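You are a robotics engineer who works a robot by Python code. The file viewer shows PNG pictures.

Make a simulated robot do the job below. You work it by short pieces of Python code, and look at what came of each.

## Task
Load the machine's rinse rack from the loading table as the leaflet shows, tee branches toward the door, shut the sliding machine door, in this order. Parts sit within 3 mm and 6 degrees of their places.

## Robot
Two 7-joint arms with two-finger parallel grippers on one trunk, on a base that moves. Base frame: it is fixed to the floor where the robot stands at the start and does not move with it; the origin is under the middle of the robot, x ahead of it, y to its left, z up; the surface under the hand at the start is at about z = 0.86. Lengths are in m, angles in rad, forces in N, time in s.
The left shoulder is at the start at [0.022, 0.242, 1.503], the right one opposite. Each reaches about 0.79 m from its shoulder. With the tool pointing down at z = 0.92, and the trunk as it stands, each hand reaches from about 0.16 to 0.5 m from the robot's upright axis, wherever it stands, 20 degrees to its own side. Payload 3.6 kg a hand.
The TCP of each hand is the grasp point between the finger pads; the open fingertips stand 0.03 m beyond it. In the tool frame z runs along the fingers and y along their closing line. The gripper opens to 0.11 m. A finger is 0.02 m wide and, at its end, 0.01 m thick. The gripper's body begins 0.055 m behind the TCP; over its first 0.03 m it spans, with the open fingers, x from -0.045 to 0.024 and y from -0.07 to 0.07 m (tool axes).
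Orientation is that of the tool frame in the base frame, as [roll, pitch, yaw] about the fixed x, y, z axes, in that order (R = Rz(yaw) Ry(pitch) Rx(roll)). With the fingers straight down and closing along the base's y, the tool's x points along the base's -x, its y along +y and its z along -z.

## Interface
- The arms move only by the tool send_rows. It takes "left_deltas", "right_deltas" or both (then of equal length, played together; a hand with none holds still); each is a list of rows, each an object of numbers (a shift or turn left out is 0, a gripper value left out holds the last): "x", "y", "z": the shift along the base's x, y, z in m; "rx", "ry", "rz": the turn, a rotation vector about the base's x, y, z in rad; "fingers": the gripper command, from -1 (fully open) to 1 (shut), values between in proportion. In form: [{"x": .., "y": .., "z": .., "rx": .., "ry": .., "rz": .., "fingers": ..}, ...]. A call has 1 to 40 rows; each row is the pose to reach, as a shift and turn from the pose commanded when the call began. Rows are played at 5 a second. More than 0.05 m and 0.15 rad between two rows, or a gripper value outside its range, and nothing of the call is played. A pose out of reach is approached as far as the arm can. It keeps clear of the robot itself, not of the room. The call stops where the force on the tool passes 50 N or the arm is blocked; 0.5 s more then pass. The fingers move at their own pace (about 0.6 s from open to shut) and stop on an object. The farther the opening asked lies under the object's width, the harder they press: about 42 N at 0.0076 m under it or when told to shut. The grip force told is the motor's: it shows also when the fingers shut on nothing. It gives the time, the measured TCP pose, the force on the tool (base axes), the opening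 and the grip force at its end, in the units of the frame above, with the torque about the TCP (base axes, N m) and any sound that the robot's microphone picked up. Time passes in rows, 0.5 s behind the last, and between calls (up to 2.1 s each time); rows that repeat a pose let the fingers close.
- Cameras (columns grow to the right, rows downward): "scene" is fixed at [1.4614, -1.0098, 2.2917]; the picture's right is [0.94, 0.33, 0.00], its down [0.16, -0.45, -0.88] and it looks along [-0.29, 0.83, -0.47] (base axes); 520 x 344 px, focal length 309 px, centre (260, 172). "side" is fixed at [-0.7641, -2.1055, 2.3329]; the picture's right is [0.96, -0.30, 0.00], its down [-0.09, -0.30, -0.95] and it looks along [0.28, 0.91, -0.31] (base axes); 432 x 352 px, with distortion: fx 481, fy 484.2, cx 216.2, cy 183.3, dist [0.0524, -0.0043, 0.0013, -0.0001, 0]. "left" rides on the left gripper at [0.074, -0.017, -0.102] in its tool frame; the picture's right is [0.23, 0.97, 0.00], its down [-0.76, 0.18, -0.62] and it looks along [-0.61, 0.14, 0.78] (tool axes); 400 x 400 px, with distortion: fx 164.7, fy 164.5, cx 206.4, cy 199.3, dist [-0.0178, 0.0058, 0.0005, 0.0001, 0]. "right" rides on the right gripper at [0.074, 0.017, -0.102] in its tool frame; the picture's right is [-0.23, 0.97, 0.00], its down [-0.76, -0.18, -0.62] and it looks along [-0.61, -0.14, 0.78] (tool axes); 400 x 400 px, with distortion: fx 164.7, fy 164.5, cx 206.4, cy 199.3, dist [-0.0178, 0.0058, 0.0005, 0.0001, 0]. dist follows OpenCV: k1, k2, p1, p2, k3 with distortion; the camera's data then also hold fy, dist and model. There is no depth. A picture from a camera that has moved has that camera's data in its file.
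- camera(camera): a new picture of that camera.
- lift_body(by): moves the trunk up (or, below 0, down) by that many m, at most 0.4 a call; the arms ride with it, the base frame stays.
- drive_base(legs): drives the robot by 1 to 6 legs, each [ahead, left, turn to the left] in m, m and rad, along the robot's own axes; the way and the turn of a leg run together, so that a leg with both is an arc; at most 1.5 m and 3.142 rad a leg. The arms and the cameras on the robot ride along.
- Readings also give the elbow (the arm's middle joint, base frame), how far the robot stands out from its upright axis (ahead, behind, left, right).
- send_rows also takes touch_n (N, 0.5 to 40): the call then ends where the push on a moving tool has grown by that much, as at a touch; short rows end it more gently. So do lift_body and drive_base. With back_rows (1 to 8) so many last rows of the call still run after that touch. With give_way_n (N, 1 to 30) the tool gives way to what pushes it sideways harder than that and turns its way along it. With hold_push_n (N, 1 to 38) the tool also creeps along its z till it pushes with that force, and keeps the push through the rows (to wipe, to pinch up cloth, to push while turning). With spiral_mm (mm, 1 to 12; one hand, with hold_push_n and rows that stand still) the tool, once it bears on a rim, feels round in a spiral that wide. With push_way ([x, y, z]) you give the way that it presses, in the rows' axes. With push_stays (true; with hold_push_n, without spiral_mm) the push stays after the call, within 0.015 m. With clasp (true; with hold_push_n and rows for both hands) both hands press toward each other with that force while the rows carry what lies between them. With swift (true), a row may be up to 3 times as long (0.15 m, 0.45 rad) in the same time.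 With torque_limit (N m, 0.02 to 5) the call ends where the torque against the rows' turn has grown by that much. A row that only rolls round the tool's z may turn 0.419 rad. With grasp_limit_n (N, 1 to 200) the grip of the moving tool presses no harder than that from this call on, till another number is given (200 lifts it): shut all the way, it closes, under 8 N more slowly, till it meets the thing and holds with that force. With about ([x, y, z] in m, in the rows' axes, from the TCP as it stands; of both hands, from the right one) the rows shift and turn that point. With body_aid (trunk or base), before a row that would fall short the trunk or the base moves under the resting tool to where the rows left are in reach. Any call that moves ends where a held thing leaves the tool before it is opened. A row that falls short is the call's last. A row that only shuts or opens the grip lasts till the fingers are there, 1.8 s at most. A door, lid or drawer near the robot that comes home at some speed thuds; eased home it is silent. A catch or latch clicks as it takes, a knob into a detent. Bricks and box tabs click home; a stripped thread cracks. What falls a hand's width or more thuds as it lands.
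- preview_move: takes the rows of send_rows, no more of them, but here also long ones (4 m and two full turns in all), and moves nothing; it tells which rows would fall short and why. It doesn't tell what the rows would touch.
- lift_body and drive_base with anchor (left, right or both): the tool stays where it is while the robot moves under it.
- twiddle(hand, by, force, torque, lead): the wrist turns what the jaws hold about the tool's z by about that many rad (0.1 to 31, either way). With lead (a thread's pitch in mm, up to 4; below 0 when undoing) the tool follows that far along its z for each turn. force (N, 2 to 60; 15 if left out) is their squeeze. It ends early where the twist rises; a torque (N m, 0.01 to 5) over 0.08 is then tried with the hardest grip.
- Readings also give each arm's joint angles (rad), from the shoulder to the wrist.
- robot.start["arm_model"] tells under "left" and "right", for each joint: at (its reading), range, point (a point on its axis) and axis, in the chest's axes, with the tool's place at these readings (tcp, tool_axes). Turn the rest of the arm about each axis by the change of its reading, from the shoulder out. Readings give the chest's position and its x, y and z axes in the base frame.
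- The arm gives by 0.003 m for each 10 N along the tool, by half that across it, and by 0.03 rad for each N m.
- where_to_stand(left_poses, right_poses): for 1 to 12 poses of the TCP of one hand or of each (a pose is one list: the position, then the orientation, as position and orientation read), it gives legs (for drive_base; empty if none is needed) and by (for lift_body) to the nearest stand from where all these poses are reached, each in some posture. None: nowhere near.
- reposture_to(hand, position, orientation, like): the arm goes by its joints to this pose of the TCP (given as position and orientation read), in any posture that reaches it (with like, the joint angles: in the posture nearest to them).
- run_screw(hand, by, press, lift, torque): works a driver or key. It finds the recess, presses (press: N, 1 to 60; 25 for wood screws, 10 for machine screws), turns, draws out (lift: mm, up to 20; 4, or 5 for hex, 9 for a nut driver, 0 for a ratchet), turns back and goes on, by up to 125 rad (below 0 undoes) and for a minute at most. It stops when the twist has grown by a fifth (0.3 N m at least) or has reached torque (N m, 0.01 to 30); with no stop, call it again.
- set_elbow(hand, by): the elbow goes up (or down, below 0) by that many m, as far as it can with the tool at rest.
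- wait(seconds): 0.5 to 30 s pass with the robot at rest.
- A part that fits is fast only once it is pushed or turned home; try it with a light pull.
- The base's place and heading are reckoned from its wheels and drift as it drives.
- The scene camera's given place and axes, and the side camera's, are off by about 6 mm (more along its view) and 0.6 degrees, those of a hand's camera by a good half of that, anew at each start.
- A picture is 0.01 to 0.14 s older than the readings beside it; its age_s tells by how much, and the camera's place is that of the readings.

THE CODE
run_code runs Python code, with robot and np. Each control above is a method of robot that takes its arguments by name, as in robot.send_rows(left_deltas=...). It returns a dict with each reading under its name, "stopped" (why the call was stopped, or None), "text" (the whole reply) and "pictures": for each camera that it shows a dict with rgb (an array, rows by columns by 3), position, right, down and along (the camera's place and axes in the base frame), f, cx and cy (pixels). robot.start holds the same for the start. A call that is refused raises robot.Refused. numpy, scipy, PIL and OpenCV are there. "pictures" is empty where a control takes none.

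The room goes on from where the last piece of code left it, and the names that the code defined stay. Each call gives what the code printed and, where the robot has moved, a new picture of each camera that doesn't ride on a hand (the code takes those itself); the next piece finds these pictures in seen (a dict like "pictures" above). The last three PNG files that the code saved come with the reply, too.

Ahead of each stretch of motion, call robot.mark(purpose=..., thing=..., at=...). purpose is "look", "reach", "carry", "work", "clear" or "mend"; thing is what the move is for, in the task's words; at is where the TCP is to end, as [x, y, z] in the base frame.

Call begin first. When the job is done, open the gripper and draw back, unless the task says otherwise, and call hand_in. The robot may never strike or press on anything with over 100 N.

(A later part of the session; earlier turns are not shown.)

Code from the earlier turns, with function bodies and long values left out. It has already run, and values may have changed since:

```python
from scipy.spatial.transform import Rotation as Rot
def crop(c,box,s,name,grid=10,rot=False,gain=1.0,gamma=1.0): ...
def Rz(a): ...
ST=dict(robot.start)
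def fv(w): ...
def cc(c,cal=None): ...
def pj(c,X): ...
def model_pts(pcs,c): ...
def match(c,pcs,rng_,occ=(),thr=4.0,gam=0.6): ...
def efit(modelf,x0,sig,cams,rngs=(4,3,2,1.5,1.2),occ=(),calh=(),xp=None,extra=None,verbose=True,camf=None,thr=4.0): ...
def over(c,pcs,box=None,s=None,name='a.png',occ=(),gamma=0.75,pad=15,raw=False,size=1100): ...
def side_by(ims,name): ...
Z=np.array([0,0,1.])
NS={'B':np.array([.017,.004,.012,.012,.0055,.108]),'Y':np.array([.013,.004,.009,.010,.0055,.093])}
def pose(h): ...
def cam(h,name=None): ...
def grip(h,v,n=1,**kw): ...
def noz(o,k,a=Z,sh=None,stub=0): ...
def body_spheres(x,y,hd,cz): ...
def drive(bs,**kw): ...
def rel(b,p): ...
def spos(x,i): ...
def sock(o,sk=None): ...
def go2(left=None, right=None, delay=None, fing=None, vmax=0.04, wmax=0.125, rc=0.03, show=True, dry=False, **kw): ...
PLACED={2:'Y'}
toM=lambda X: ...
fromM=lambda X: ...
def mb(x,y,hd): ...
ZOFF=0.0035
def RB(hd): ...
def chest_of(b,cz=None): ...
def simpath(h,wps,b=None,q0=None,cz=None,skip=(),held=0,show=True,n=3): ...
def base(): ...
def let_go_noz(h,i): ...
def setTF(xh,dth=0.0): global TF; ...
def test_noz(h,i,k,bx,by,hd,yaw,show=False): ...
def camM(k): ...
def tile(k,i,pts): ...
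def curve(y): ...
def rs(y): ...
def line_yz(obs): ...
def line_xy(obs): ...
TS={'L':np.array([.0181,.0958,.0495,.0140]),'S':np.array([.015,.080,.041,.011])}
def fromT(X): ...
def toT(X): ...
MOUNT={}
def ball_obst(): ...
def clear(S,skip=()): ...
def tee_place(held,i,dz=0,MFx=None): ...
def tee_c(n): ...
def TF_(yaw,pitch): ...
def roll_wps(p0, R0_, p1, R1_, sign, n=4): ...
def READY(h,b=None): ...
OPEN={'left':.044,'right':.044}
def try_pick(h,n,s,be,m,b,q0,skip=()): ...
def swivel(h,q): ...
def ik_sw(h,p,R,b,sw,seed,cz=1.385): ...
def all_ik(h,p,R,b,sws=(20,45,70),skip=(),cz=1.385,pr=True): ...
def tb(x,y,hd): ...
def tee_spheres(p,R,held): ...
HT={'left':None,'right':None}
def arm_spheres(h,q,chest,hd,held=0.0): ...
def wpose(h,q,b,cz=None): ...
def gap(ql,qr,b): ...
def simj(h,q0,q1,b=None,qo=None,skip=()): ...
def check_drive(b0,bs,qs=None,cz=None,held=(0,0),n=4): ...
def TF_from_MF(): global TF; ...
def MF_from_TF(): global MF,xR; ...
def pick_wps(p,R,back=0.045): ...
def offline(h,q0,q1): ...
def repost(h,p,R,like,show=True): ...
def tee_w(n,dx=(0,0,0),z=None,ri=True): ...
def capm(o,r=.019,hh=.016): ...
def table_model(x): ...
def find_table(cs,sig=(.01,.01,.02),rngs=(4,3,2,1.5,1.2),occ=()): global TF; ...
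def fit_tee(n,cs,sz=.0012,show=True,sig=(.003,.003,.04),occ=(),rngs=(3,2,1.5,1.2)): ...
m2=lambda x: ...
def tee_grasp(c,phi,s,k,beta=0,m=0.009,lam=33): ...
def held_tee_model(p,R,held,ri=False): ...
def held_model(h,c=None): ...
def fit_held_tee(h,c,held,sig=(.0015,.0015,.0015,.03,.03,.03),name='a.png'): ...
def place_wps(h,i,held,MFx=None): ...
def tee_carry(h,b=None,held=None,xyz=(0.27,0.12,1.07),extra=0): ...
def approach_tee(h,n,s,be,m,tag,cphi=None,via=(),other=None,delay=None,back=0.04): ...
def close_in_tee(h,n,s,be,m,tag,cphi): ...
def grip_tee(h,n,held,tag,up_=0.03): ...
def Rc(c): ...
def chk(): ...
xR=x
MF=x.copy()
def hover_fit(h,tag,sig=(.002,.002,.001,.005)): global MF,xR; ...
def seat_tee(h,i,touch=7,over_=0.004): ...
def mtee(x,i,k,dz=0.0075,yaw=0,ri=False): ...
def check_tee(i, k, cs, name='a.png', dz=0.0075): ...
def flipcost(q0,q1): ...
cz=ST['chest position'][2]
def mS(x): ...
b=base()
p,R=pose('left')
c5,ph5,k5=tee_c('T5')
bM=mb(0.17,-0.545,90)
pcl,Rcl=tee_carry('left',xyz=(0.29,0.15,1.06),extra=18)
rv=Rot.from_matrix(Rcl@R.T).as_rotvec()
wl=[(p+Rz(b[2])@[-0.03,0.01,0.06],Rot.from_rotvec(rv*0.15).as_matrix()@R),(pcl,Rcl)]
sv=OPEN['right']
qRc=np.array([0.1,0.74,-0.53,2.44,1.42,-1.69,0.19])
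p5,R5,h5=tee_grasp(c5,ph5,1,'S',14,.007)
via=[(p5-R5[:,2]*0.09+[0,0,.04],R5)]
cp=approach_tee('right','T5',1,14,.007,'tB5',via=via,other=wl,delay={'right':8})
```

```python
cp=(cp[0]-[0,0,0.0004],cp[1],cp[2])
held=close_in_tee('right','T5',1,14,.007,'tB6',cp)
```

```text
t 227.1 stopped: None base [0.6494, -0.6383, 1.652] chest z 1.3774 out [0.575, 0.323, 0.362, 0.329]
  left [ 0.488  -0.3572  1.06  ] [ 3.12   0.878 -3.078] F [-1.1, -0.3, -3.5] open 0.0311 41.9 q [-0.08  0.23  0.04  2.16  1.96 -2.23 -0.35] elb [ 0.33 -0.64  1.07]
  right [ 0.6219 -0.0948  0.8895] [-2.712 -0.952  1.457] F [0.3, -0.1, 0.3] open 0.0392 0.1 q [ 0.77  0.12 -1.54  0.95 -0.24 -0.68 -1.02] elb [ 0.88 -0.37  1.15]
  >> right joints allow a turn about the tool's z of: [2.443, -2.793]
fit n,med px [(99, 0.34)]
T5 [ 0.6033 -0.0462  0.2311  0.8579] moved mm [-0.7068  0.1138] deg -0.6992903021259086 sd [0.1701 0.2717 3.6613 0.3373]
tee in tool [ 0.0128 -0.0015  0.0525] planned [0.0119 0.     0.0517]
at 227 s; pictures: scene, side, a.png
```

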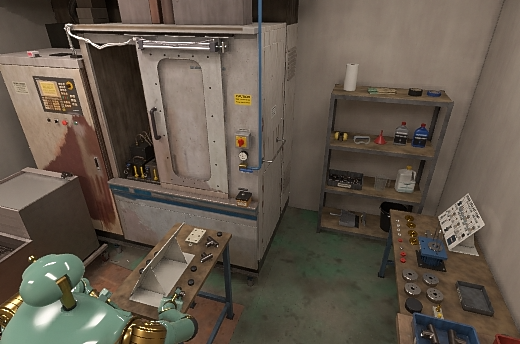

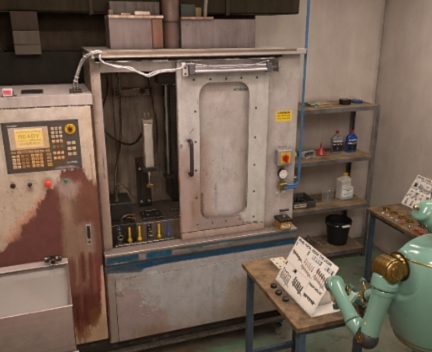

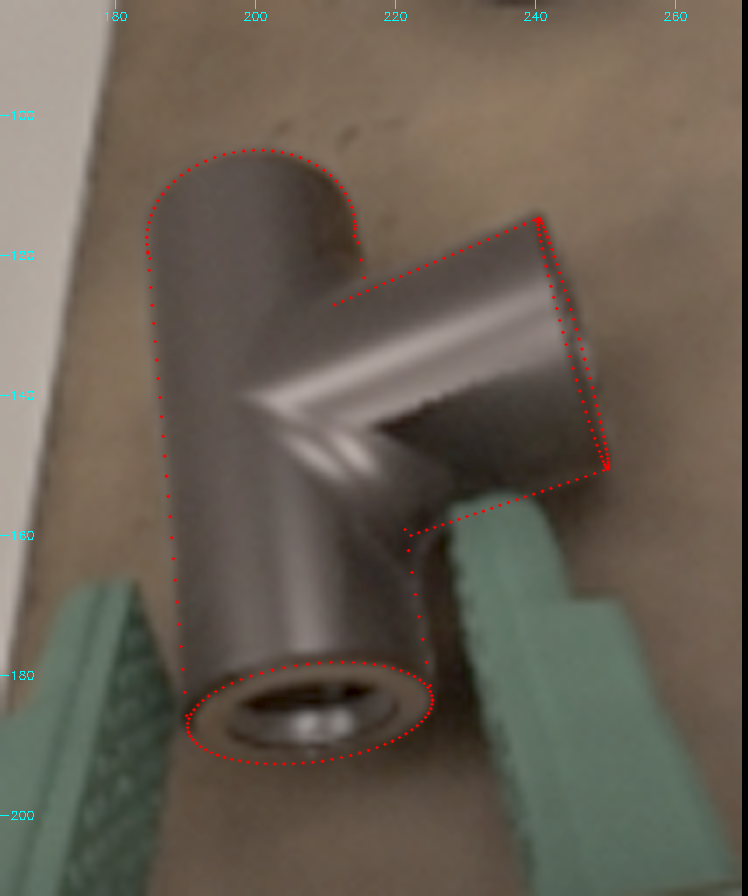

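```python
held=(held[0]*[1,0,1],*held[1:])
grip_tee('right','T5',held,'tB7')
b=base(); p,R=pose('right')
pcr,Rcr=tee_carry('right',xyz=(0.28,0.13,1.07)); rv=Rot.from_matrix(Rcr@R.T).as_rotvec()
wr=[(p+Rz(b[2])@[-0.03,-0.02,0.06],Rot.from_rotvec(rv*0.13).as_matrix()@R),(pcr,Rcr)]
qR,em,o=simpath('right',wr,n=5); go2(right=wr,dry=True,vmax=0.036,wmax=0.14)
qs={'left':ST['left_joint angles'],'right':qR}
bM=mb(0.16,-0.56,90)
for st in([tb(-0.1,-0.64,92),bM],[tb(-0.05,-0.6,92),bM]): check_drive(b,st,qs,n=6)
```

```text
grip 0.0321 41.7 [-0.6, -0.2, 1.3]
fit n,med px [(156, 0.23)]
in hand shift mm [ 0.1934 -0.1481 -1.0975] turn deg [ 1.62 -0.67  1.04] sd [0.26 0.33 0.34]
t 228.9 stopped: None base [0.6494, -0.6383, 1.652] chest z 1.3783 out [0.575, 0.323, 0.363, 0.348]
  left [ 0.4881 -0.3568  1.0599] [ 3.121  0.879 -3.076] F [0.3, 0.0, -3.4] open 0.0311 42.0 q [-0.08  0.23  0.04  2.16  1.97 -2.23 -0.35] elb [ 0.33 -0.64  1.07]
  right [ 0.6212 -0.094   0.9201] [-2.712 -0.95   1.457] F [-0.2, 0.1, -3.7] open 0.0321 41.8 q [ 0.82  0.19 -1.57  1.12 -0.09 -0.79 -1.08] elb [ 0.9  -0.36  1.16]
  >> right joints allow a turn about the tool's z of: [2.618, -2.793]
[-0.14, -0.06, 0.01]
fit n,med px [(160, 0.23)]
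in hand shift mm [ 0.7606 -0.0738 -0.8069] turn deg [-0.04  0.45 -0.2 ] sd [0.24 0.37 0.3 ]
right q [ 0.32  0.89 -0.75  2.39  1.46 -1.49  0.16] err 0.0 lim 0.12 elb [ 1.12 -0.49  1.18] [(0.045, 'heldtee', 'table', 0.04), (0.057, 'fing', 'gusA0', 0.04), (0.063, 'heldtee', 'C6', 0.04), (0.11, 'heldtee', 'leg4', 0.39), (0.165, 'body', 'leaf8', 0.5)]
18 rows; arm gap (np.float64(0.116), 0) every row is in reach
drive [(0.059, 'L', 'wrist', 'cab', 2.0), (0.085, 'L', 'heldtee', 'sill', 2.0), (0.094, 'R', 'heldtee', 'sill', 2.0), (0.094, 'R', 'upper', 'gusA4', 1.43), (0.105, 'B', 'base', 'sill', 2.0), (0.116, 'L', 'wrist', 'jambL', 2.0)]
drive [(0.059, 'L', 'wrist', 'cab', 2.0), (0.068, 'R', 'upper', 'gusA4', 1.36), (0.085, 'L', 'heldtee', 'sill', 2.0), (0.094, 'R', 'heldtee', 'sill', 2.0), (0.103, 'R', 'upper', 'leaf7', 1.29), (0.105, 'B', 'base', 'sill', 2.0)]
at 229 s; pictures: scene, side, a.png
```

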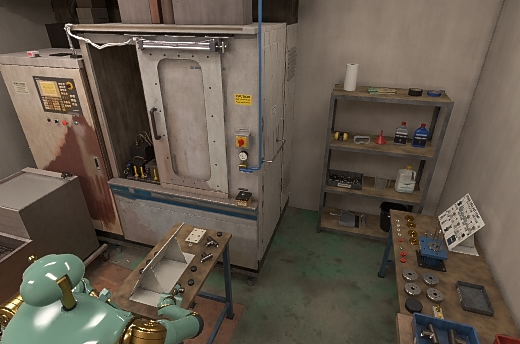

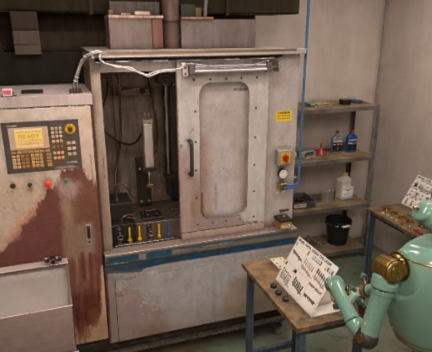

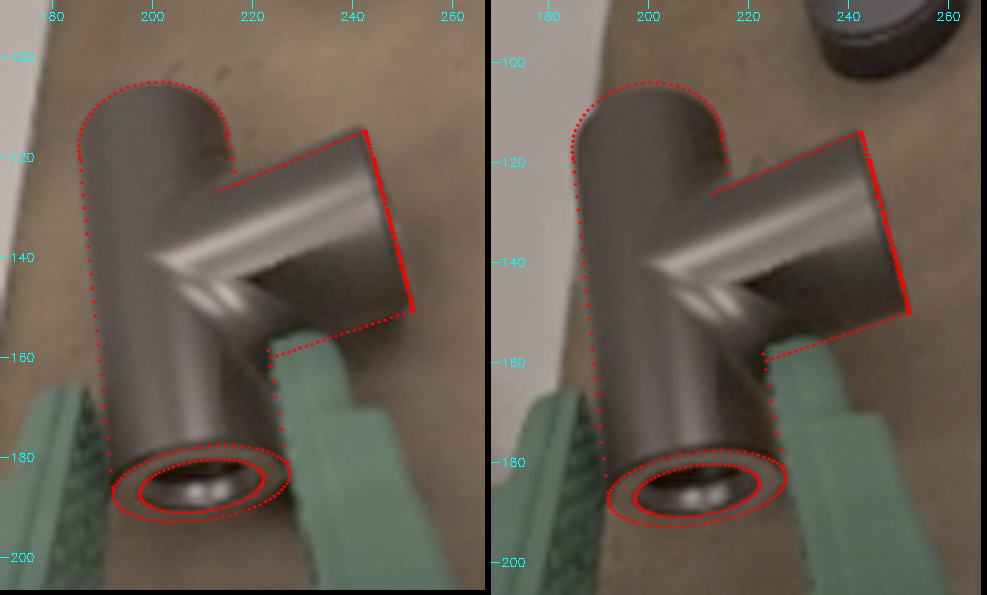

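```python
robot.mark(purpose='carry',thing='small tee',at=list(pcr))
go2(right=wr,vmax=0.036,wmax=0.14)
qs={h:ST[h+'_joint angles'] for h in('left','right')}
for bx in(0.17,0.19,0.21):
    bM=mb(bx,-0.545,90); print(bx)
    simpath('left',place_wps('left',4,HT['left']),b=bM,n=5,skip=('noz5',)); simpath('right',place_wps('right',1,HT['right']),b=bM,n=5,skip=('noz2',))
    check_drive(base(),[tb(-0.1,-0.64,92),bM],qs,n=4)
```

```text
t 233.8 stopped: None base [0.6494, -0.6383, 1.652] chest z 1.3783 out [0.346, 0.323, 0.363, 0.563]
  left [ 0.488  -0.357   1.0599] [ 3.121  0.879 -3.076] F [-0.9, -0.4, -2.9] open 0.0311 42.1 q [-0.08  0.23  0.04  2.16  1.97 -2.23 -0.35] elb [ 0.33 -0.64  1.07]
  right [ 0.7654 -0.3452  1.0701] [-3.14   0.572 -0.132] F [1.4, -0.4, -3.8] open 0.0321 42.1 q [ 0.37  0.92 -0.81  2.4   1.44 -1.46  0.18] elb [ 1.11 -0.48  1.19]
  >> right joints allow a turn about the tool's z of: [2.793, -3.142]
0.17
left q [ 1.03 -0.31 -0.41  0.45  1.15 -1.48 -0.82] err 0.0001 lim 0.09 elb [-0.44  0.71  1.24] [(0.017, 'body', 'noz4', 1.0), (0.017, 'body', 'plate', 1.0), (0.026, 'fing', 'blk3', 1.0), (0.033, 'wrist', 'cab', 0.1), (0.034, 'heldtee', 'tee4', 0.85)]
right q [ 0.97 -0.12 -0.88  0.77  1.38 -1.32 -0.4 ] err 0.0 lim 0.15 elb [-0.13  0.71  1.21] [(0.005, 'body', 'hose', 1.0), (0.01, 'fing', 'blk1', 1.0), (0.025, 'cam', 'tee4', 1.0), (0.032, 'body', 'plate', 1.0), (0.034, 'heldtee', 'tee1', 0.84)]
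drive [(0.043, 'L', 'wrist', 'cab', 2.0), (0.072, 'L', 'heldtee', 'sill', 2.0), (0.081, 'R', 'heldtee', 'sill', 2.0), (0.09, 'B', 'base', 'sill', 2.0)]
0.19
left q [ 0.96 -0.25 -0.4   0.6   1.17 -1.57 -0.76] err 0.0001 lim 0.15 elb [-0.44  0.7   1.22] [(0.017, 'body', 'noz4', 1.0), (0.017, 'body', 'plate', 1.0), (0.026, 'fing', 'blk3', 1.0), (0.034, 'heldtee', 'tee4', 0.84), (0.039, 'heldtee', 'sill', 1.0)]
right q [ 1.   -0.19 -0.89  0.67  1.37 -1.28 -0.43] err 0.0001 lim 0.15 elb [-0.13  0.71  1.22] [(0.005, 'body', 'hose', 1.0), (0.01, 'fing', 'blk1', 1.0), (0.025, 'cam', 'tee4', 1.0), (0.032, 'body', 'plate', 1.0), (0.034, 'heldtee', 'tee1', 0.85)]
drive [(0.045, 'L', 'wrist', 'cab', 2.0), (0.072, 'L', 'heldtee', 'sill', 2.0), (0.081, 'R', 'heldtee', 'sill', 2.0), (0.087, 'R', 'upper', 'gusA4', 1.43)]
0.21
left q [ 0.92 -0.21 -0.38  0.7   1.19 -1.64 -0.73] err 0.0001 lim 0.19 elb [-0.43  0.7   1.21] [(0.017, 'body', 'noz4', 1.0), (0.017, 'body', 'plate', 1.0), (0.026, 'fing', 'blk3', 1.0), (0.034, 'heldtee', 'tee4', 0.83), (0.039, 'heldtee', 'sill', 1.0)]
right q [ 1.05 -0.28 -0.88  0.53  1.36 -1.23 -0.49] err 0.0002 lim 0.12 elb [-0.13  0.71  1.24] [(0.005, 'body', 'hose', 1.0), (0.01, 'fing', 'blk1', 1.0), (0.025, 'cam', 'tee4', 1.0), (0.032, 'body', 'plate', 1.0), (0.034, 'heldtee', 'tee1', 0.85)]
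drive [(0.05, 'L', 'wrist', 'cab', 2.0), (0.072, 'L', 'heldtee', 'sill', 2.0), (0.081, 'R', 'heldtee', 'sill', 2.0), (0.081, 'R', 'upper', 'gusA4', 1.43)]
at 234 s; pictures: scene, side
```

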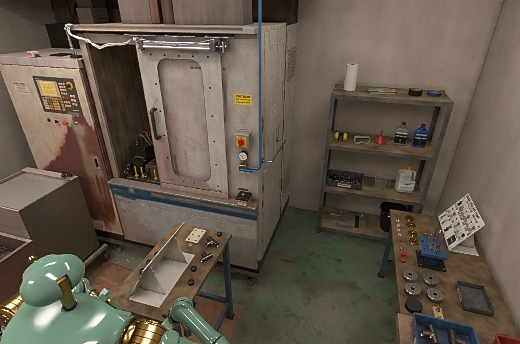

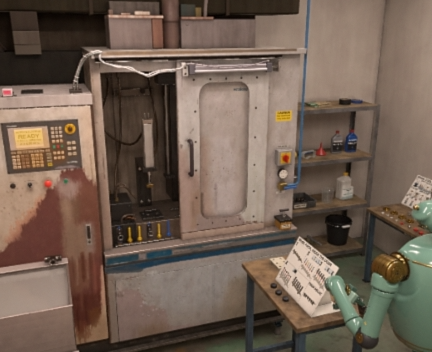

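```python
def mR(x):
    p=[]
    for i in range(6):
        p+=sock(spos(x,i))
        if i in PLACED: p+=noz(spos(x,i)+[0,0,ZOFF],PLACED[i])
        if i in MOUNT: p+=[(*a[:6],'') for a in mtee(x,i,MOUNT[i])]
    return p
def find_rack2(tag,hs=('left','right'),span=.012):
    global xR,MF
    cs=[cam(h,tag+h[0]) for h in hs]; occ=held_model('left')+held_model('right'); out=[]
    def score(x):
        s=0
        for c_ in cs:
            c2=cc(c_); idx,m_,n_,w_=match(c2,mR(x),1.2,occ); X,_=model_pts(mR(x),c2)
            if len(idx): e=((pj(c2,X[idx])-m_)*n_).sum(1); s+=(w_*np.exp(-(e/0.7)**2)).sum()
        return s
    for dx in(-span,0,span):
        for dy in(-span,0,span):
            x,sd=efit(mR,MF+[dx,dy,0,0],(.012,.012,.002,.03),cs,rngs=(6,4,3,2,1.5,1.2),occ=occ,verbose=False); out.append((score(x),x))
    out.sort(key=lambda a:-a[0]); print([(round(s),x.round(4)) for s,x in out[:4]])
    x,sd=efit(mR,out[0][1],(.012,.012,.002,.03),cs,rngs=(3,2,1.5,1.2),occ=occ); print('rack',x,'moved',(x-MF)*1000); xR=x; MF=x.copy()
    side_by([over(c_,mR(xR),name=None,size=1500//len(cs),occ=occ,gamma=.6) for c_ in cs],'a.png')
bM=mb(0.195,-0.552,90)
robot.mark(purpose='carry',thing='small tees',at=list(rel(bM,(0.29,0.15,1.06))))
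r=drive([tb(-0.11,-0.64,92),bM])
find_rack2('tB8')
```

```text
t 248.3 stopped: None base [-0.2843, 0.4048, 1.562] chest z 1.3793 out [0.347, 0.317, 0.367, 0.56]
  left [-0.4161  0.6995  1.0616] [3.123 0.882 3.117] F [0.2, 0.5, -2.9] open 0.0311 42.3 q [-0.09  0.22  0.02  2.19  1.94 -2.23 -0.33] elb [-0.59  0.43  1.07]
  right [-0.1389  0.6857  1.071 ] [ 3.139  0.572 -0.224] F [0.9, -0.2, -3.3] open 0.0321 41.4 q [ 0.34  0.96 -0.78  2.41  1.44 -1.42  0.14] elb [0.21 0.51 1.19]
[(662, array([-0.4691,  0.953 ,  0.9276,  0.0024])), (662, array([-0.4691,  0.953 ,  0.9276,  0.0026])), (662, array([-0.4691,  0.953 ,  0.9276,  0.0025])), (398, array([-0.4737,  0.9562,  0.9271,  0.0259]))]
fit n,med px [(670, 0.34), (508, 0.49)]
rack [-0.4691  0.953   0.9276  0.0026] moved [  9.1468 -14.6926   1.4374   0.8815]
at 248 s; pictures: scene, side, a.png
```

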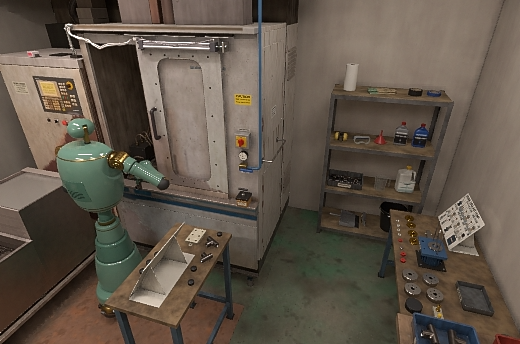

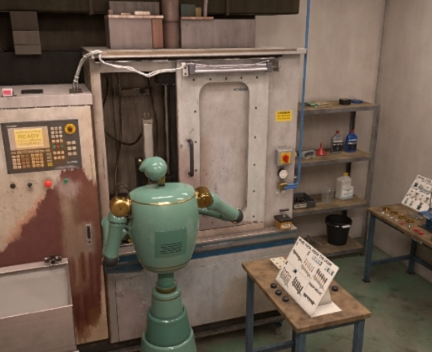

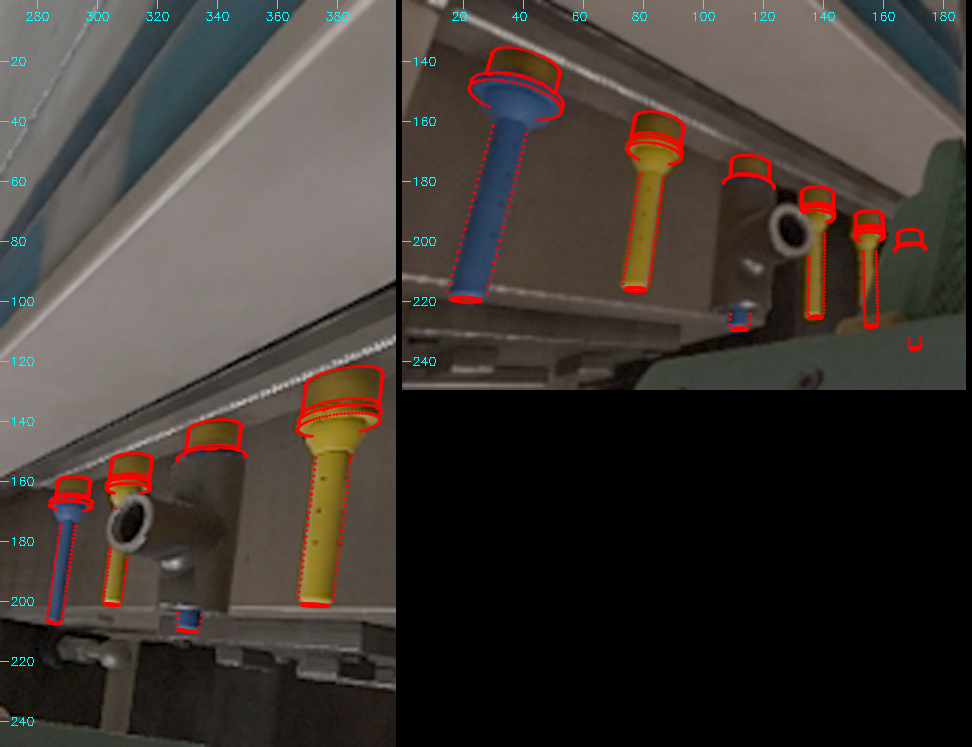

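```python
chk(); print(toM(np.r_[base()[:2],0]))
w=place_wps('left',4,HT['left']); Rw=w[0][1]; p,R=pose('left')
Rh=Rot.from_rotvec(Rot.from_matrix(Rw@R.T).as_rotvec()*0.6).as_matrix()@R
w1=[(fromM([0.19,-0.2,0.2]),Rh),(w[1][0]+Rz(MF[3])@[-0.003,-0.08,0.008],Rw),w[1]]
q_,em,o=simpath('left',w1,n=5,skip=('noz5',)); simpath('left',w1+w[2:],n=5,skip=('noz5',)); go2(left=w1,dry=True,vmax=0.034)
assert em<0.002 and o[0][0]>0.015
robot.mark(purpose='carry',thing='small tee',at=list(w[-1][0]))
go2(left=w1,vmax=0.034,rc=0.03)
hover_fit('left','tB9',sig=(.003,.003,.001,.005))
```

```text
[ 0.1876 -0.5399 -0.9276]
left q [ 0.97 -0.23 -0.36  0.96  1.32 -1.98 -0.37] err 0.0001 lim 0.17 elb [-0.44  0.7   1.22] [(0.039, 'heldtee', 'tee4', 1.0), (0.045, 'heldtee', 'blk3', 1.0), (0.045, 'wrist', 'cab', 0.07), (0.055, 'heldtee', 'plate', 1.0), (0.07, 'heldtee', 'sill', 0.07)]
left q [ 0.92 -0.23 -0.4   0.69  1.17 -1.62 -0.71] err 0.0 lim 0.17 elb [-0.44  0.69  1.21] [(0.017, 'body', 'noz4', 1.0), (0.017, 'body', 'plate', 1.0), (0.026, 'fing', 'blk3', 1.0), (0.034, 'heldtee', 'tee4', 0.84), (0.039, 'heldtee', 'sill', 1.0)]
14 rows; arm gap (np.float64(0.075), 6) every row is in reach
t 251.5 stopped: None base [-0.2842, 0.4046, 1.562] chest z 1.3793 out [0.603, 0.317, 0.306, 0.56]
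  left [-0.2114  0.9537  1.1302] [3.132 0.572 3.131] F [0.6, 0.6, -2.7] open 0.0311 42.1 q [ 0.97 -0.23 -0.38  0.96  1.33 -1.97 -0.36] elb [-0.44  0.7   1.22]
  right [-0.1374  0.685   1.0729] [ 3.139  0.57  -0.224] F [-0.2, -0.6, -2.9] open 0.0321 41.8 q [ 0.34  0.96 -0.78  2.41  1.45 -1.42  0.14] elb [0.2  0.51 1.2 ]
  >> left joints allow a turn about the tool's z of: [2.618, -3.316]
swivel 11 [(0.045, 'blk3', 'heldtee'), (0.053, 'plate', 'heldtee'), (0.088, 'blk2', 'wrist'), (0.092, 'hose', 'cam')]
fit n,med px [(115, 0.24)]
in hand shift mm [-0.2558 -0.1527  0.8786] turn deg [1.18 0.3  1.59] sd [0.46 0.28 0.56]
fit n,med px [(130, 0.49)]
[-0.4693  0.954   0.9281  0.0025] [-0.1796  1.0727  0.5107 -0.0342] [0.3752 0.4964 0.693  1.9986]
at 251 s; pictures: scene, side, a.png, b.png
```

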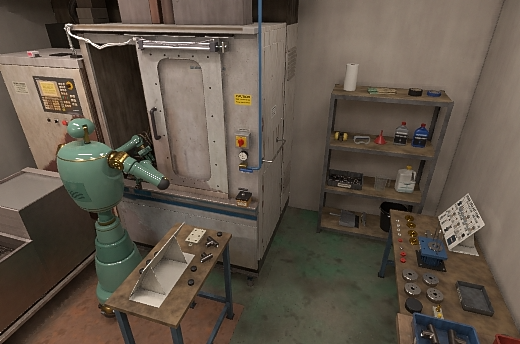

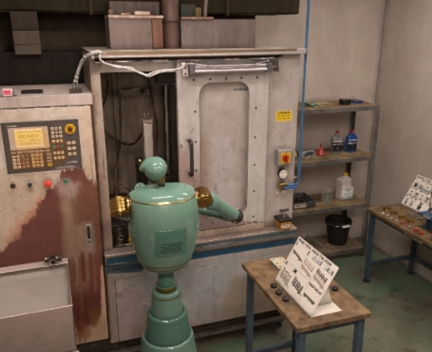

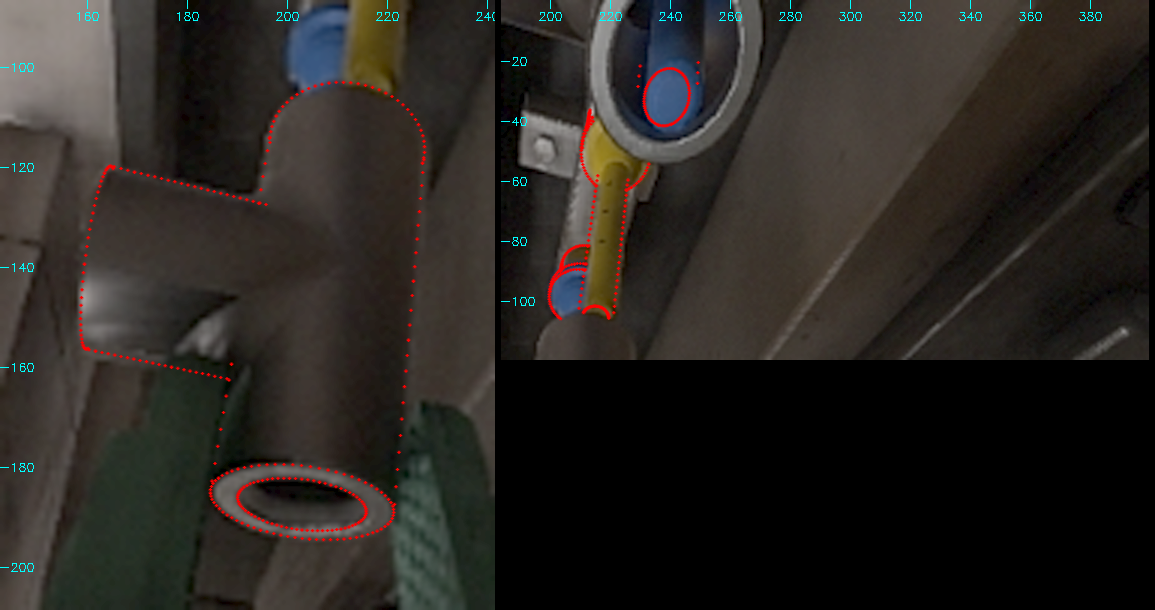

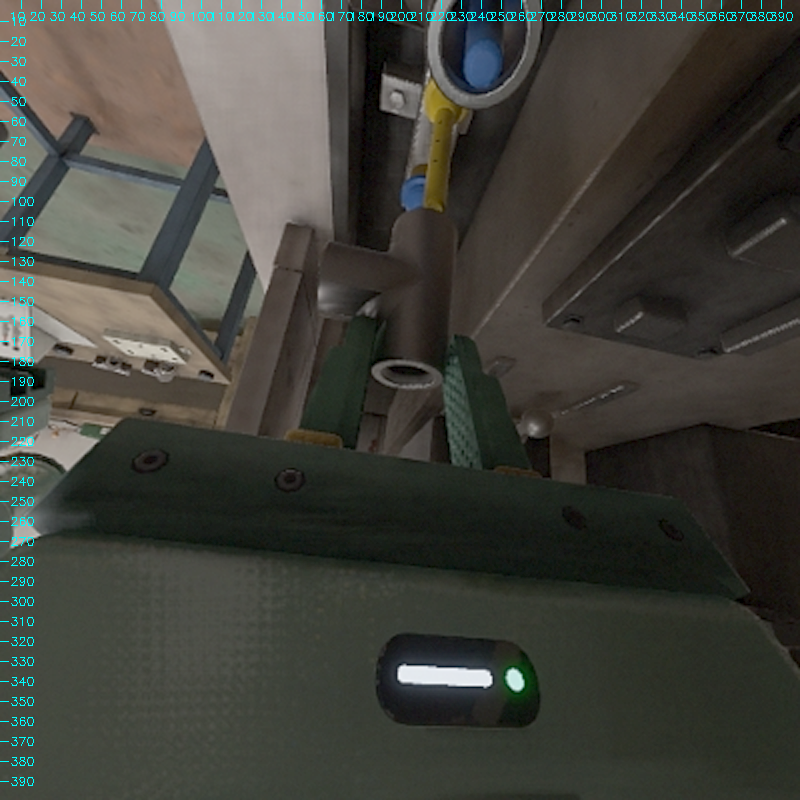

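```python
r=seat_tee('left',4,touch=7,over_=0.004)
c=cam('left','tB10'); crop(c,(120,20,320,220),4,'b.png',gamma=.6)
```

```text
offset mm [  1.9735  -0.7786 102.8669] turn deg [ 0.1  -0.25  1.92]
t 256.3 stopped: None base [-0.2842, 0.4047, 1.562] chest z 1.3792 out [0.604, 0.317, 0.305, 0.56]
  left [-0.2129  0.9553  1.024 ] [ 3.125  0.586 -3.126] F [4.3, 1.6, -2.6] open 0.0311 42.1 q [ 0.9  -0.22 -0.42  0.72  1.18 -1.58 -0.69] elb [-0.44  0.68  1.2 ]
  right [-0.1376  0.6855  1.0732] [ 3.139  0.572 -0.224] F [-0.1, 0.0, -3.1] open 0.0321 41.9 q [ 0.34  0.96 -0.78  2.41  1.45 -1.42  0.14] elb [0.2  0.51 1.2 ]
  >> left joints allow a turn about the tool's z of: [2.269, -3.84]
tee bottom vs socket top mm [1.6537 0.5375 4.8513] axis [ 0.0101  0.0037 -0.9999] moment [0.19, -0.32, 0.0]
clock: 256.3
left_position: [-0.2129, 0.9553, 1.024]
left_orientation: [3.125, 0.586, -3.126]
left_ft_force: [4.3, 1.6, -2.6]
left_moment: [0.19, -0.32, 0.0]
left_opening: 0.0311
left_grip_force: 42.1
left_joint angles: [0.901, -0.222, -0.415, 0.719, 1.175, -1.581, -0.693]
left_elbow: [-0.4391, 0.68
at 256 s; pictures: scene, side, b.png
```

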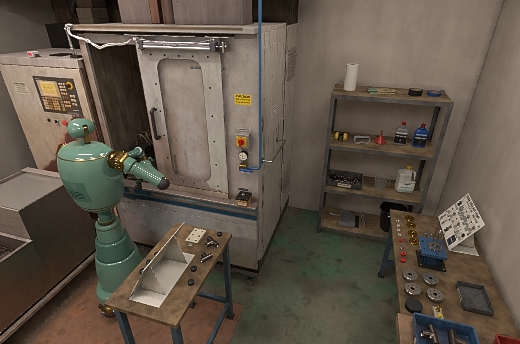

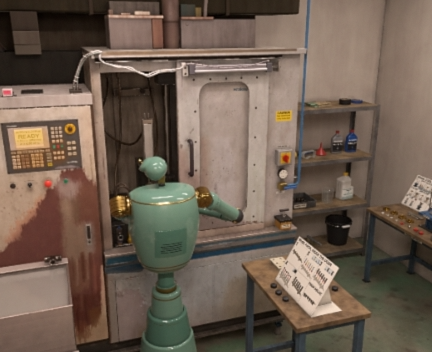

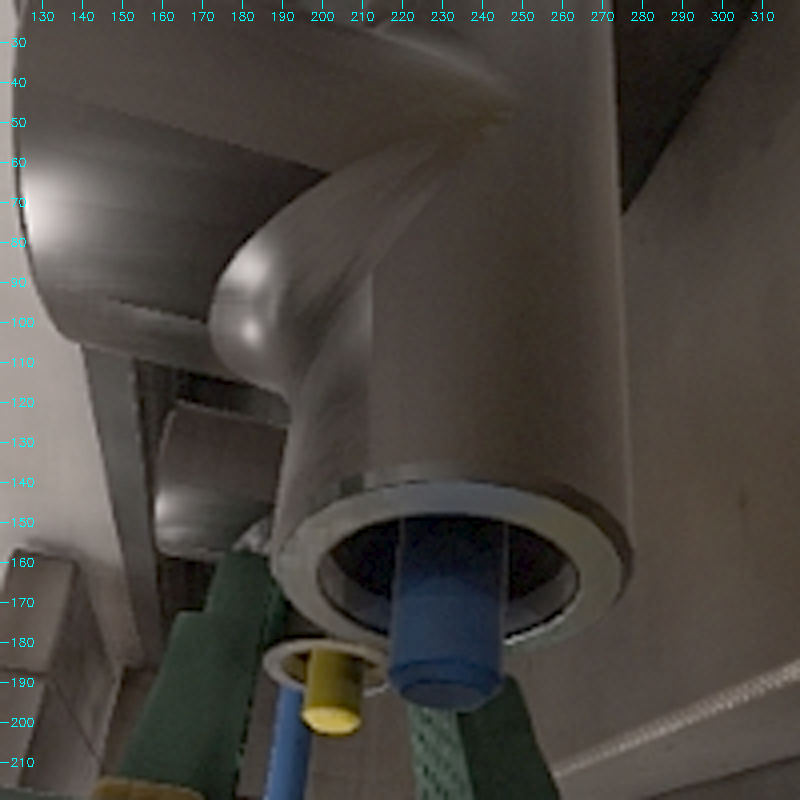

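```python
robot.mark(purpose='clear',thing='small tee',at=list(fromM([0.06,-0.27,0.15])))
r=grip('left',fv(0.044)); OPEN['left']=r['left_opening']; MOUNT[4]='S'; HT['left']=None
c2=cam('left','tB11')
def top_gap(c,i,k,show=None,occ=()):
    # nozzle tip and the tee's upper rim in one picture: offset and protrusion
    r_,Lr,Lb,ri_=TS[k]; N=NS['B' if k=='L' else 'Y']; tip=spos(MF,i)+[0,0,ZOFF+N[5]]; Rm=Rz(MF[3])
    def mm(x):
        t_=tip+Rm@x[:3]; top=t_+Rm@np.array([x[3],x[4],-x[5]])
        return [(t_,Z,-0.03,-0.001,N[4],N[4],'s1'),(top,Z,-0.02,0,r_,r_,'s1n'),(top,Z,-0.02,0,ri_,ri_,'1n'),(top,Z,-0.08,-0.0001,r_,r_,'')]
    x,sd=efit(mm,[0,0,0,0,0,0.0112],[.002,.002,.001,.0015,.0015,.003],[c],rngs=(3,2,1.5,1.2),occ=occ); print('tip',(x[:3]*1000).round(1),'rim offset',(x[3:5]*1000).round(1),'protrusion',round(x[5]*1000,1),'sd',(sd*1000).round(1))
    return over(c,mm(x),name=show,size=600,gamma=.6,pad=15)
side_by([top_gap(c2,4,'S',occ=mtee(MF,3,'L')),top_gap(c2,3,'L'),crop(c2,(150,110,240,210),6,None,gamma=.6)],'a.png')
```

```text
t 258.2 stopped: None base [-0.2842, 0.4047, 1.562] chest z 1.3793 out [0.602, 0.317, 0.306, 0.56]
  left [-0.213   0.9518  1.0251] [ 3.131  0.574 -3.123] F [-0.5, 0.7, -0.1] open 0.0441 0.1 q [ 0.9  -0.23 -0.42  0.72  1.17 -1.59 -0.68] elb [-0.43  0.69  1.2 ]
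  right [-0.1381  0.6851  1.0734] [ 3.139  0.57  -0.224] F [-0.3, 0.5, -3.6] open 0.0321 42.0 q [ 0.34  0.96 -0.78  2.41  1.45 -1.42  0.14] elb [0.21 0.51 1.2 ]
  >> left joints allow a turn about the tool's z of: [2.269, -3.665]
fit n,med px [(111, 0.28)]
tip [ 0.4  0.  -1.1] rim offset [ 0.4 -0.1] protrusion 12.0 sd [1.1 0.2 0.4 1.1 0.2 0.5]
fit n,med px [(79, 0.14)]
tip [-0.9  0.3 -1.2] rim offset [ 1.  -0.4] protrusion 10.8 sd [1.  0.3 0.5 1.  0.3 0.5]
at 258 s; pictures: scene, side, a.png
```

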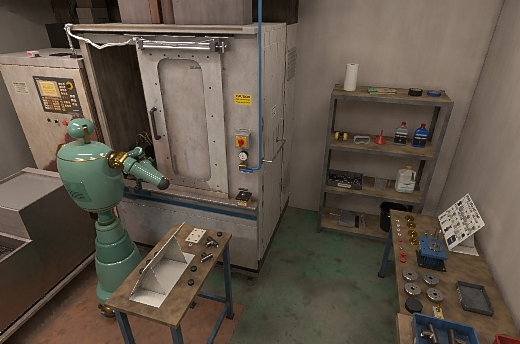

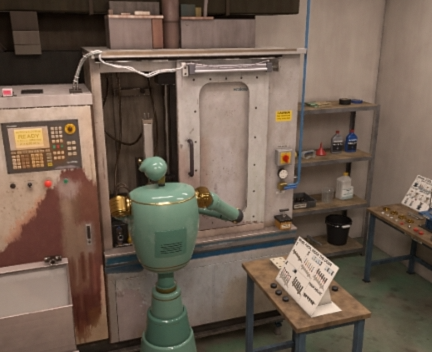

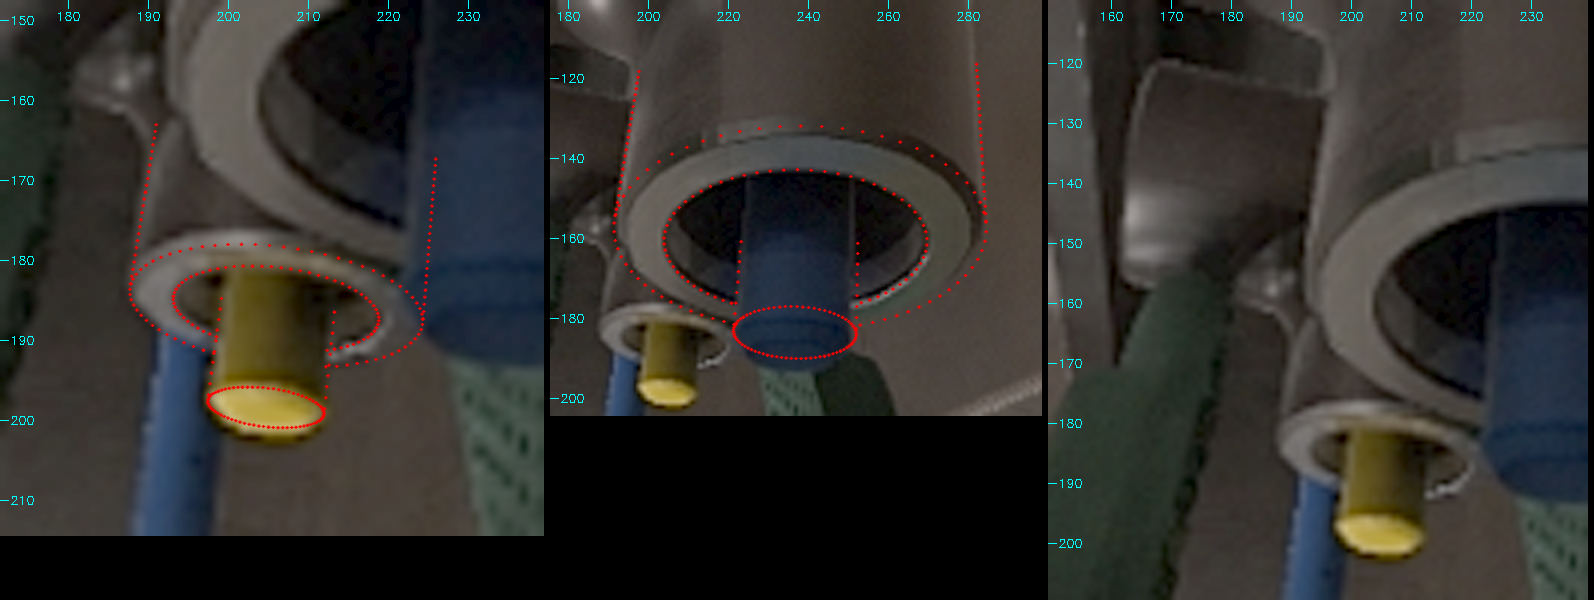

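```python
TF_from_MF(); cz=ST['chest position'][2]
c3,ph3,k3=tee_c('T3'); c4,ph4,k4=tee_c('T4')
p3,R3,h3=tee_grasp(c3,ph3,-1,'L',0,.011); p4,R4,h4=tee_grasp(c4,ph4,1,'S',0,.009)
print('T3',toT(p3),np.degrees(np.arctan2(R3[1,2],R3[0,2])),'T4',toT(p4),np.degrees(np.arctan2(R4[1,2],R4[0,2])))
svO=dict(OPEN); OPEN['left']=.05; OPEN['right']=.043
for stand in((1.1,.38,190),(1.08,.42,190),(1.08,.36,185),(1.05,.45,195),(1.1,.46,190)):
    bC=tb(*stand); print(stand,clear(body_spheres(*bC,cz))[:1])
    for h,p_,R_,seed,n in(('left',p3,R3,[0.51,0.07,-1.36,1.16,-0.29,-0.58,-1.82],'T3'),('right',p4,R4,[0.64,0.4,-1.47,1.3,-0.14,-0.23,-2.06],'T4')):
        for sw in(30,50,70):
            q_,e,es=ik_sw(h,p_,R_,bC,sw,seed,cz); print('   ',h,sw,q_.round(2),round(e,3),clear(arm_spheres(h,q_,chest_of(bC,cz),bC[2]),(n,'table','leg1','leg2','leg3','leg4')+(('T3',) if n=='T4' else ()))[:2])
OPEN.update(svO)
```

```text
T3 [0.669  0.402  0.8896] 150.65617853284192 T4 [0.6689 0.3162 0.8883] -121.34382146715812
(1.1, 0.38, 190) [(0.157, 'leg3', 'base')]
    left 30 [ 0.38  0.05 -1.13  1.21 -0.21 -0.55 -2.16] 0.0 [(0.037, 'T4', 'body'), (0.103, 'holder', 'fing')]
    left 50 [ 0.56  0.1  -1.44  1.21 -0.25 -0.64 -1.75] 0.0 [(0.037, 'T4', 'body'), (0.103, 'holder', 'fing')]
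    left 70 [ 0.75  0.1  -1.75  1.21 -0.22 -0.74 -1.38] 0.0 [(0.037, 'T4', 'body'), (0.103, 'holder', 'fing')]
    right 30 [ 0.38  0.35 -1.05  1.38  0.53 -0.35 -3.  ] 0.078 [(0.043, 'C5', 'heldtee'), (0.067, 'gusB0', 'heldtee')]
    right 50 [ 0.43  0.37 -1.11  1.36  0.57 -0.3  -3.  ] 0.004 [(0.044, 'C5', 'heldtee'), (0.066, 'gusB0', 'heldtee')]
    right 70 [ 0.64  0.43 -1.46  1.35 -0.08 -0.25 -2.1 ] 0.0 [(0.044, 'C5', 'heldtee'), (0.066, 'gusB0', 'heldtee')]
(1.08, 0.42, 190) [(0.129, 'leg3', 'base')]
    left 30 [ 0.29  0.17 -1.07  1.37 -0.15 -0.54 -2.27] 0.0 [(0.037, 'T4', 'body'), (0.103, 'holder', 'fing')]
    left 50 [ 0.5   0.24 -1.39  1.37 -0.25 -0.64 -1.8 ] 0.0 [(0.037, 'T4', 'body'), (0.103, 'holder', 'fing')]
    left 70 [ 0.72  0.24 -1.72  1.37 -0.26 -0.75 -1.4 ] 0.0 [(0.037, 'T4', 'body'), (0.103, 'holder', 'fing')]
    right 30 [ 0.34  0.24 -1.01  1.34  0.46 -0.39 -3.  ] 0.032 [(0.044, 'C5', 'heldtee'), (0.066, 'gusB0', 'heldtee')]
    right 50 [ 0.47  0.3  -1.22  1.33  0.24 -0.34 -2.61] 0.0 [(0.044, 'C5', 'heldtee'), (0.066, 'gusB0', 'heldtee')]
    right 70 [ 0.68  0.34 -1.57  1.33 -0.22 -0.36 -1.83] 0.0 [(0.044, 'C5', 'heldtee'), (0.062, 'sw', 'upper')]
(1.08, 0.36, 185) [(0.143, 'leg3', 'base')]
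    left 30 [ 0.34  0.1  -1.16  1.31 -0.31 -0.67 -1.96] 0.0 [(0.037, 'T4', 'body'), (0.103, 'holder', 'fing')]
    left 50 [ 0.53  0.15 -1.47  1.31 -0.27 -0.79 -1.6 ] 0.0 [(0.037, 'T4', 'body'), (0.103, 'holder', 'fing')]
    left 70 [ 0.74  0.14 -1.78  1.31 -0.19 -0.9  -1.27] 0.0 [(0.037, 'T4', 'body'), (0.103, 'holder', 'fing')]
    right 30 [ 0.41  0.36 -1.14  1.4   0.54 -0.34 -3.  ] 0.09 [(0.043, 'C5', 'heldtee'), (0.067, 'gusB0', 'heldtee')]
    right 50 [ 0.45  0.38 -1.2   1.38  0.58 -0.29 -3.  ] 0.017 [(0.044, 'C5', 'heldtee'), (0.066, 'gusB0', 'heldtee')]
    right 70 [ 0.64  0.42 -1.5   1.38 -0.01 -0.23 -2.21] 0.0 [(0.044, 'C5', 'heldtee'), (0.066, 'gusB0', 'heldtee')]
(1.05, 0.45, 195) [(0.096, 'leg3', 'base')]
    left 30 [ 0.25  0.22 -1.07  1.45 -0.07 -0.51 -2.41] 0.0 [(0.037, 'T4', 'body'), (0.103, 'holder', 'fing')]
    left 50 [ 0.47  0.29 -1.4   1.45 -0.24 -0.6  -1.89] 0.0 [(0.037, 'T4', 'body'), (0.103, 'holder', 'fing')]
    left 70 [ 0.7   0.29 -1.74  1.45 -0.3  -0.72 -1.45] 0.0 [(0.037, 'T4', 'body'), (0.103, 'holder', 'fing')]
    right 30 [ 0.24  0.23 -0.96  1.42  0.21 -0.44 -2.78] 0.0 [(0.044, 'C5', 'heldtee'), (0.066, 'gusB0', 'heldtee')]
    right 50 [ 0.45  0.32 -1.29  1.42 -0.11 -0.46 -2.15] 0.0 [(0.044, 'C5', 'heldtee'), (0.048, 'sw', 'upper')]
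    right 70 [ 0.68  0.35 -1.64  1.42 -0.31 -0.55 -1.6 ] 0.0 [(0.033, 'sw', 'upper'), (0.044, 'C5', 'heldtee')]
(1.1, 0.46, 190) [(0.145, 'leg3', 'base')]
    left 30 [ 0.28  0.2  -0.94  1.36  0.05 -0.47 -2.56] 0.0 [(0.037, 'T4', 'body'), (0.103, 'holder', 'fing')]
    left 50 [ 0.47  0.3  -1.26  1.36 -0.17 -0.52 -2.  ] 0.0 [(0.037, 'T4', 'body'), (0.103, 'holder', 'fing')]
    left 70 [ 0.69  0.32 -1.61  1.36 -0.28 -0.61 -1.52] 0.0 [(0.037, 'T4', 'body'), (0.103, 'holder', 'fing')]
    right 30 [ 0.44  0.12 -1.05  1.16  0.47 -0.36 -3.  ] 0.032 [(0.044, 'C5', 'heldtee'), (0.067, 'gusB0', 'heldtee')]
    right 50 [ 0.56  0.17 -1.26  1.15  0.26 -0.3  -2.61] 0.0 [(0.044, 'C5', 'heldtee'), (0.066, 'gusB0', 'heldtee')]
    right 70 [ 0.74  0.2  -1.59  1.15 -0.19 -0.31 -1.84] 0.0 [(0.044, 'C5', 'heldtee'), (0.066, 'gusB0', 'heldtee')]
at 258 s; pictures: none, as the robot has not moved
```

```python
bC=tb(1.075,.415,190); b=base(); p,R=pose('left')
Rl_=Rz(b[2]-bC[2])@R3; rv=Rot.from_matrix(Rl_@R.T).as_rotvec(); print(np.linalg.norm(rv))
fr=lambda t:Rot.from_rotvec(rv*t).as_matrix()@R
wl=[(p+[0.002,0,.075],R),(fromM([0.25,-0.12,0.185]),R),(fromM([0.15,-0.21,0.175]),fr(.3)),(rel(b,(0.33,0.17,1.05)),Rl_)]
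simpath('left',wl,n=6)
w=place_wps('right',1,HT['right']); Rw=w[0][1]
wr=[(fromM([0.22,-0.2,0.2]),Rw),(w[1][0]+Rz(MF[3])@[0.02,-0.085,0.01],Rw),w[1]]
simpath('right',wr,n=5,skip=('noz2',)); simpath('right',wr+w[2:],n=5,skip=('noz2',))
for dl in(10,14,18): go2(left=wl,right=wr,delay={'right':dl},dry=True,vmax=0.036,wmax=0.14,rc=0.025)
```

```text
2.527606300230193
left q [ 0.01  1.05 -0.76  2.34  0.27 -0.68 -2.27] err 0.0 lim 0.08 elb [-0.78  0.46  1.2 ] [(0.012, 'fing', 'tee5', 0.03), (0.025, 'fing', 'blk3', 0.03), (0.028, 'fing', 'noz5', 0.05), (0.035, 'fing', 'plate', 0.03), (0.061, 'cam', 'blk1', 0.03), (0.068, 'cam', 'hose', 0.05)]
right q [ 1.1  -0.12 -0.89  0.97  1.49 -1.56 -0.11] err 0.0001 lim 0.12 elb [-0.09  0.72  1.25] [(0.024, 'heldtee', 'blk1', 1.0), (0.027, 'fing', 'hose', 1.0), (0.039, 'heldtee', 'tee1', 1.0), (0.041, 'fore', 'door', 0.8), (0.06, 'heldtee', 'noz3', 0.87)]
right q [ 1.   -0.19 -0.91  0.7   1.38 -1.29 -0.41] err 0.0001 lim 0.12 elb [-0.12  0.7   1.22] [(0.005, 'body', 'hose', 1.0), (0.01, 'fing', 'blk1', 1.0), (0.025, 'cam', 'tee4', 1.0), (0.032, 'body', 'plate', 1.0), (0.034, 'heldtee', 'tee1', 0.84)]
26 rows; arm gap (np.float64(0.003), 16) every row is in reach
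27 rows; arm gap (np.float64(0.04), 20) every row is in reach
31 rows; arm gap (np.float64(0.074), 25) every row is in reach
at 258 s; pictures: scene, side
```

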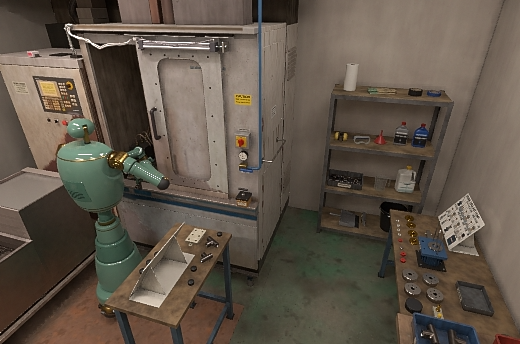

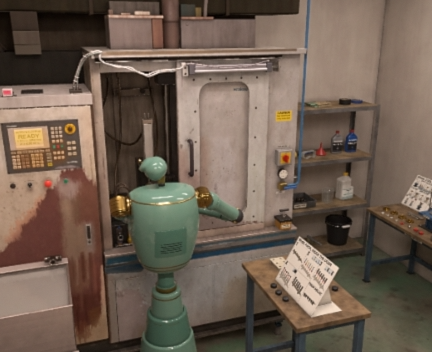

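```python
robot.mark(purpose='carry',thing='small tee',at=list(w[-1][0]))
go2(left=wl,right=wr,delay={'right':18},vmax=0.036,wmax=0.14,rc=0.025)
hover_fit('right','tB12',sig=(.003,.003,.001,.005))
```

```text
t 265.8 stopped: None base [-0.2842, 0.4047, 1.562] chest z 1.3786 out [0.596, 0.317, 0.577, 0.301]
  left [-0.4485  0.7465  1.0467] [ 3.139 -0.992  0.904] F [-0.1, 0.0, 0.6] open 0.0441 0.1 q [ 0.05  1.06 -0.82  2.33  0.23 -0.67 -2.23] elb [-0.78  0.46  1.21]
  right [-0.3851  0.9496  1.1268] [ 3.135  0.574 -0.219] F [1.1, -0.5, -1.9] open 0.0321 41.3 q [ 1.1  -0.11 -0.9   0.97  1.5  -1.55 -0.11] elb [-0.09  0.71  1.24]
  >> left joints allow a turn about the tool's z of: [2.094, -4.712] | right joints allow a turn about the tool's z of: [3.142, -2.793]
swivel 42 [(0.022, 'blk1', 'heldtee'), (0.026, 'hose', 'fing'), (0.044, 'door', 'fore'), (0.065, 'blk3', 'heldtee')]
fit n,med px [(149, 0.17)]
in hand shift mm [ 0.4758  0.5554 -2.8409] turn deg [-0.2  -1.99 -0.1 ] sd [0.22 0.34 0.29]
fit n,med px [(155, 0.53)]
[-0.4704  0.9549  0.9283  0.0023] [-1.0564  0.9145  0.1705 -0.2228] [0.3077 0.2739 0.5778 2.6917]
at 266 s; pictures: scene, side, a.png, b.png
```

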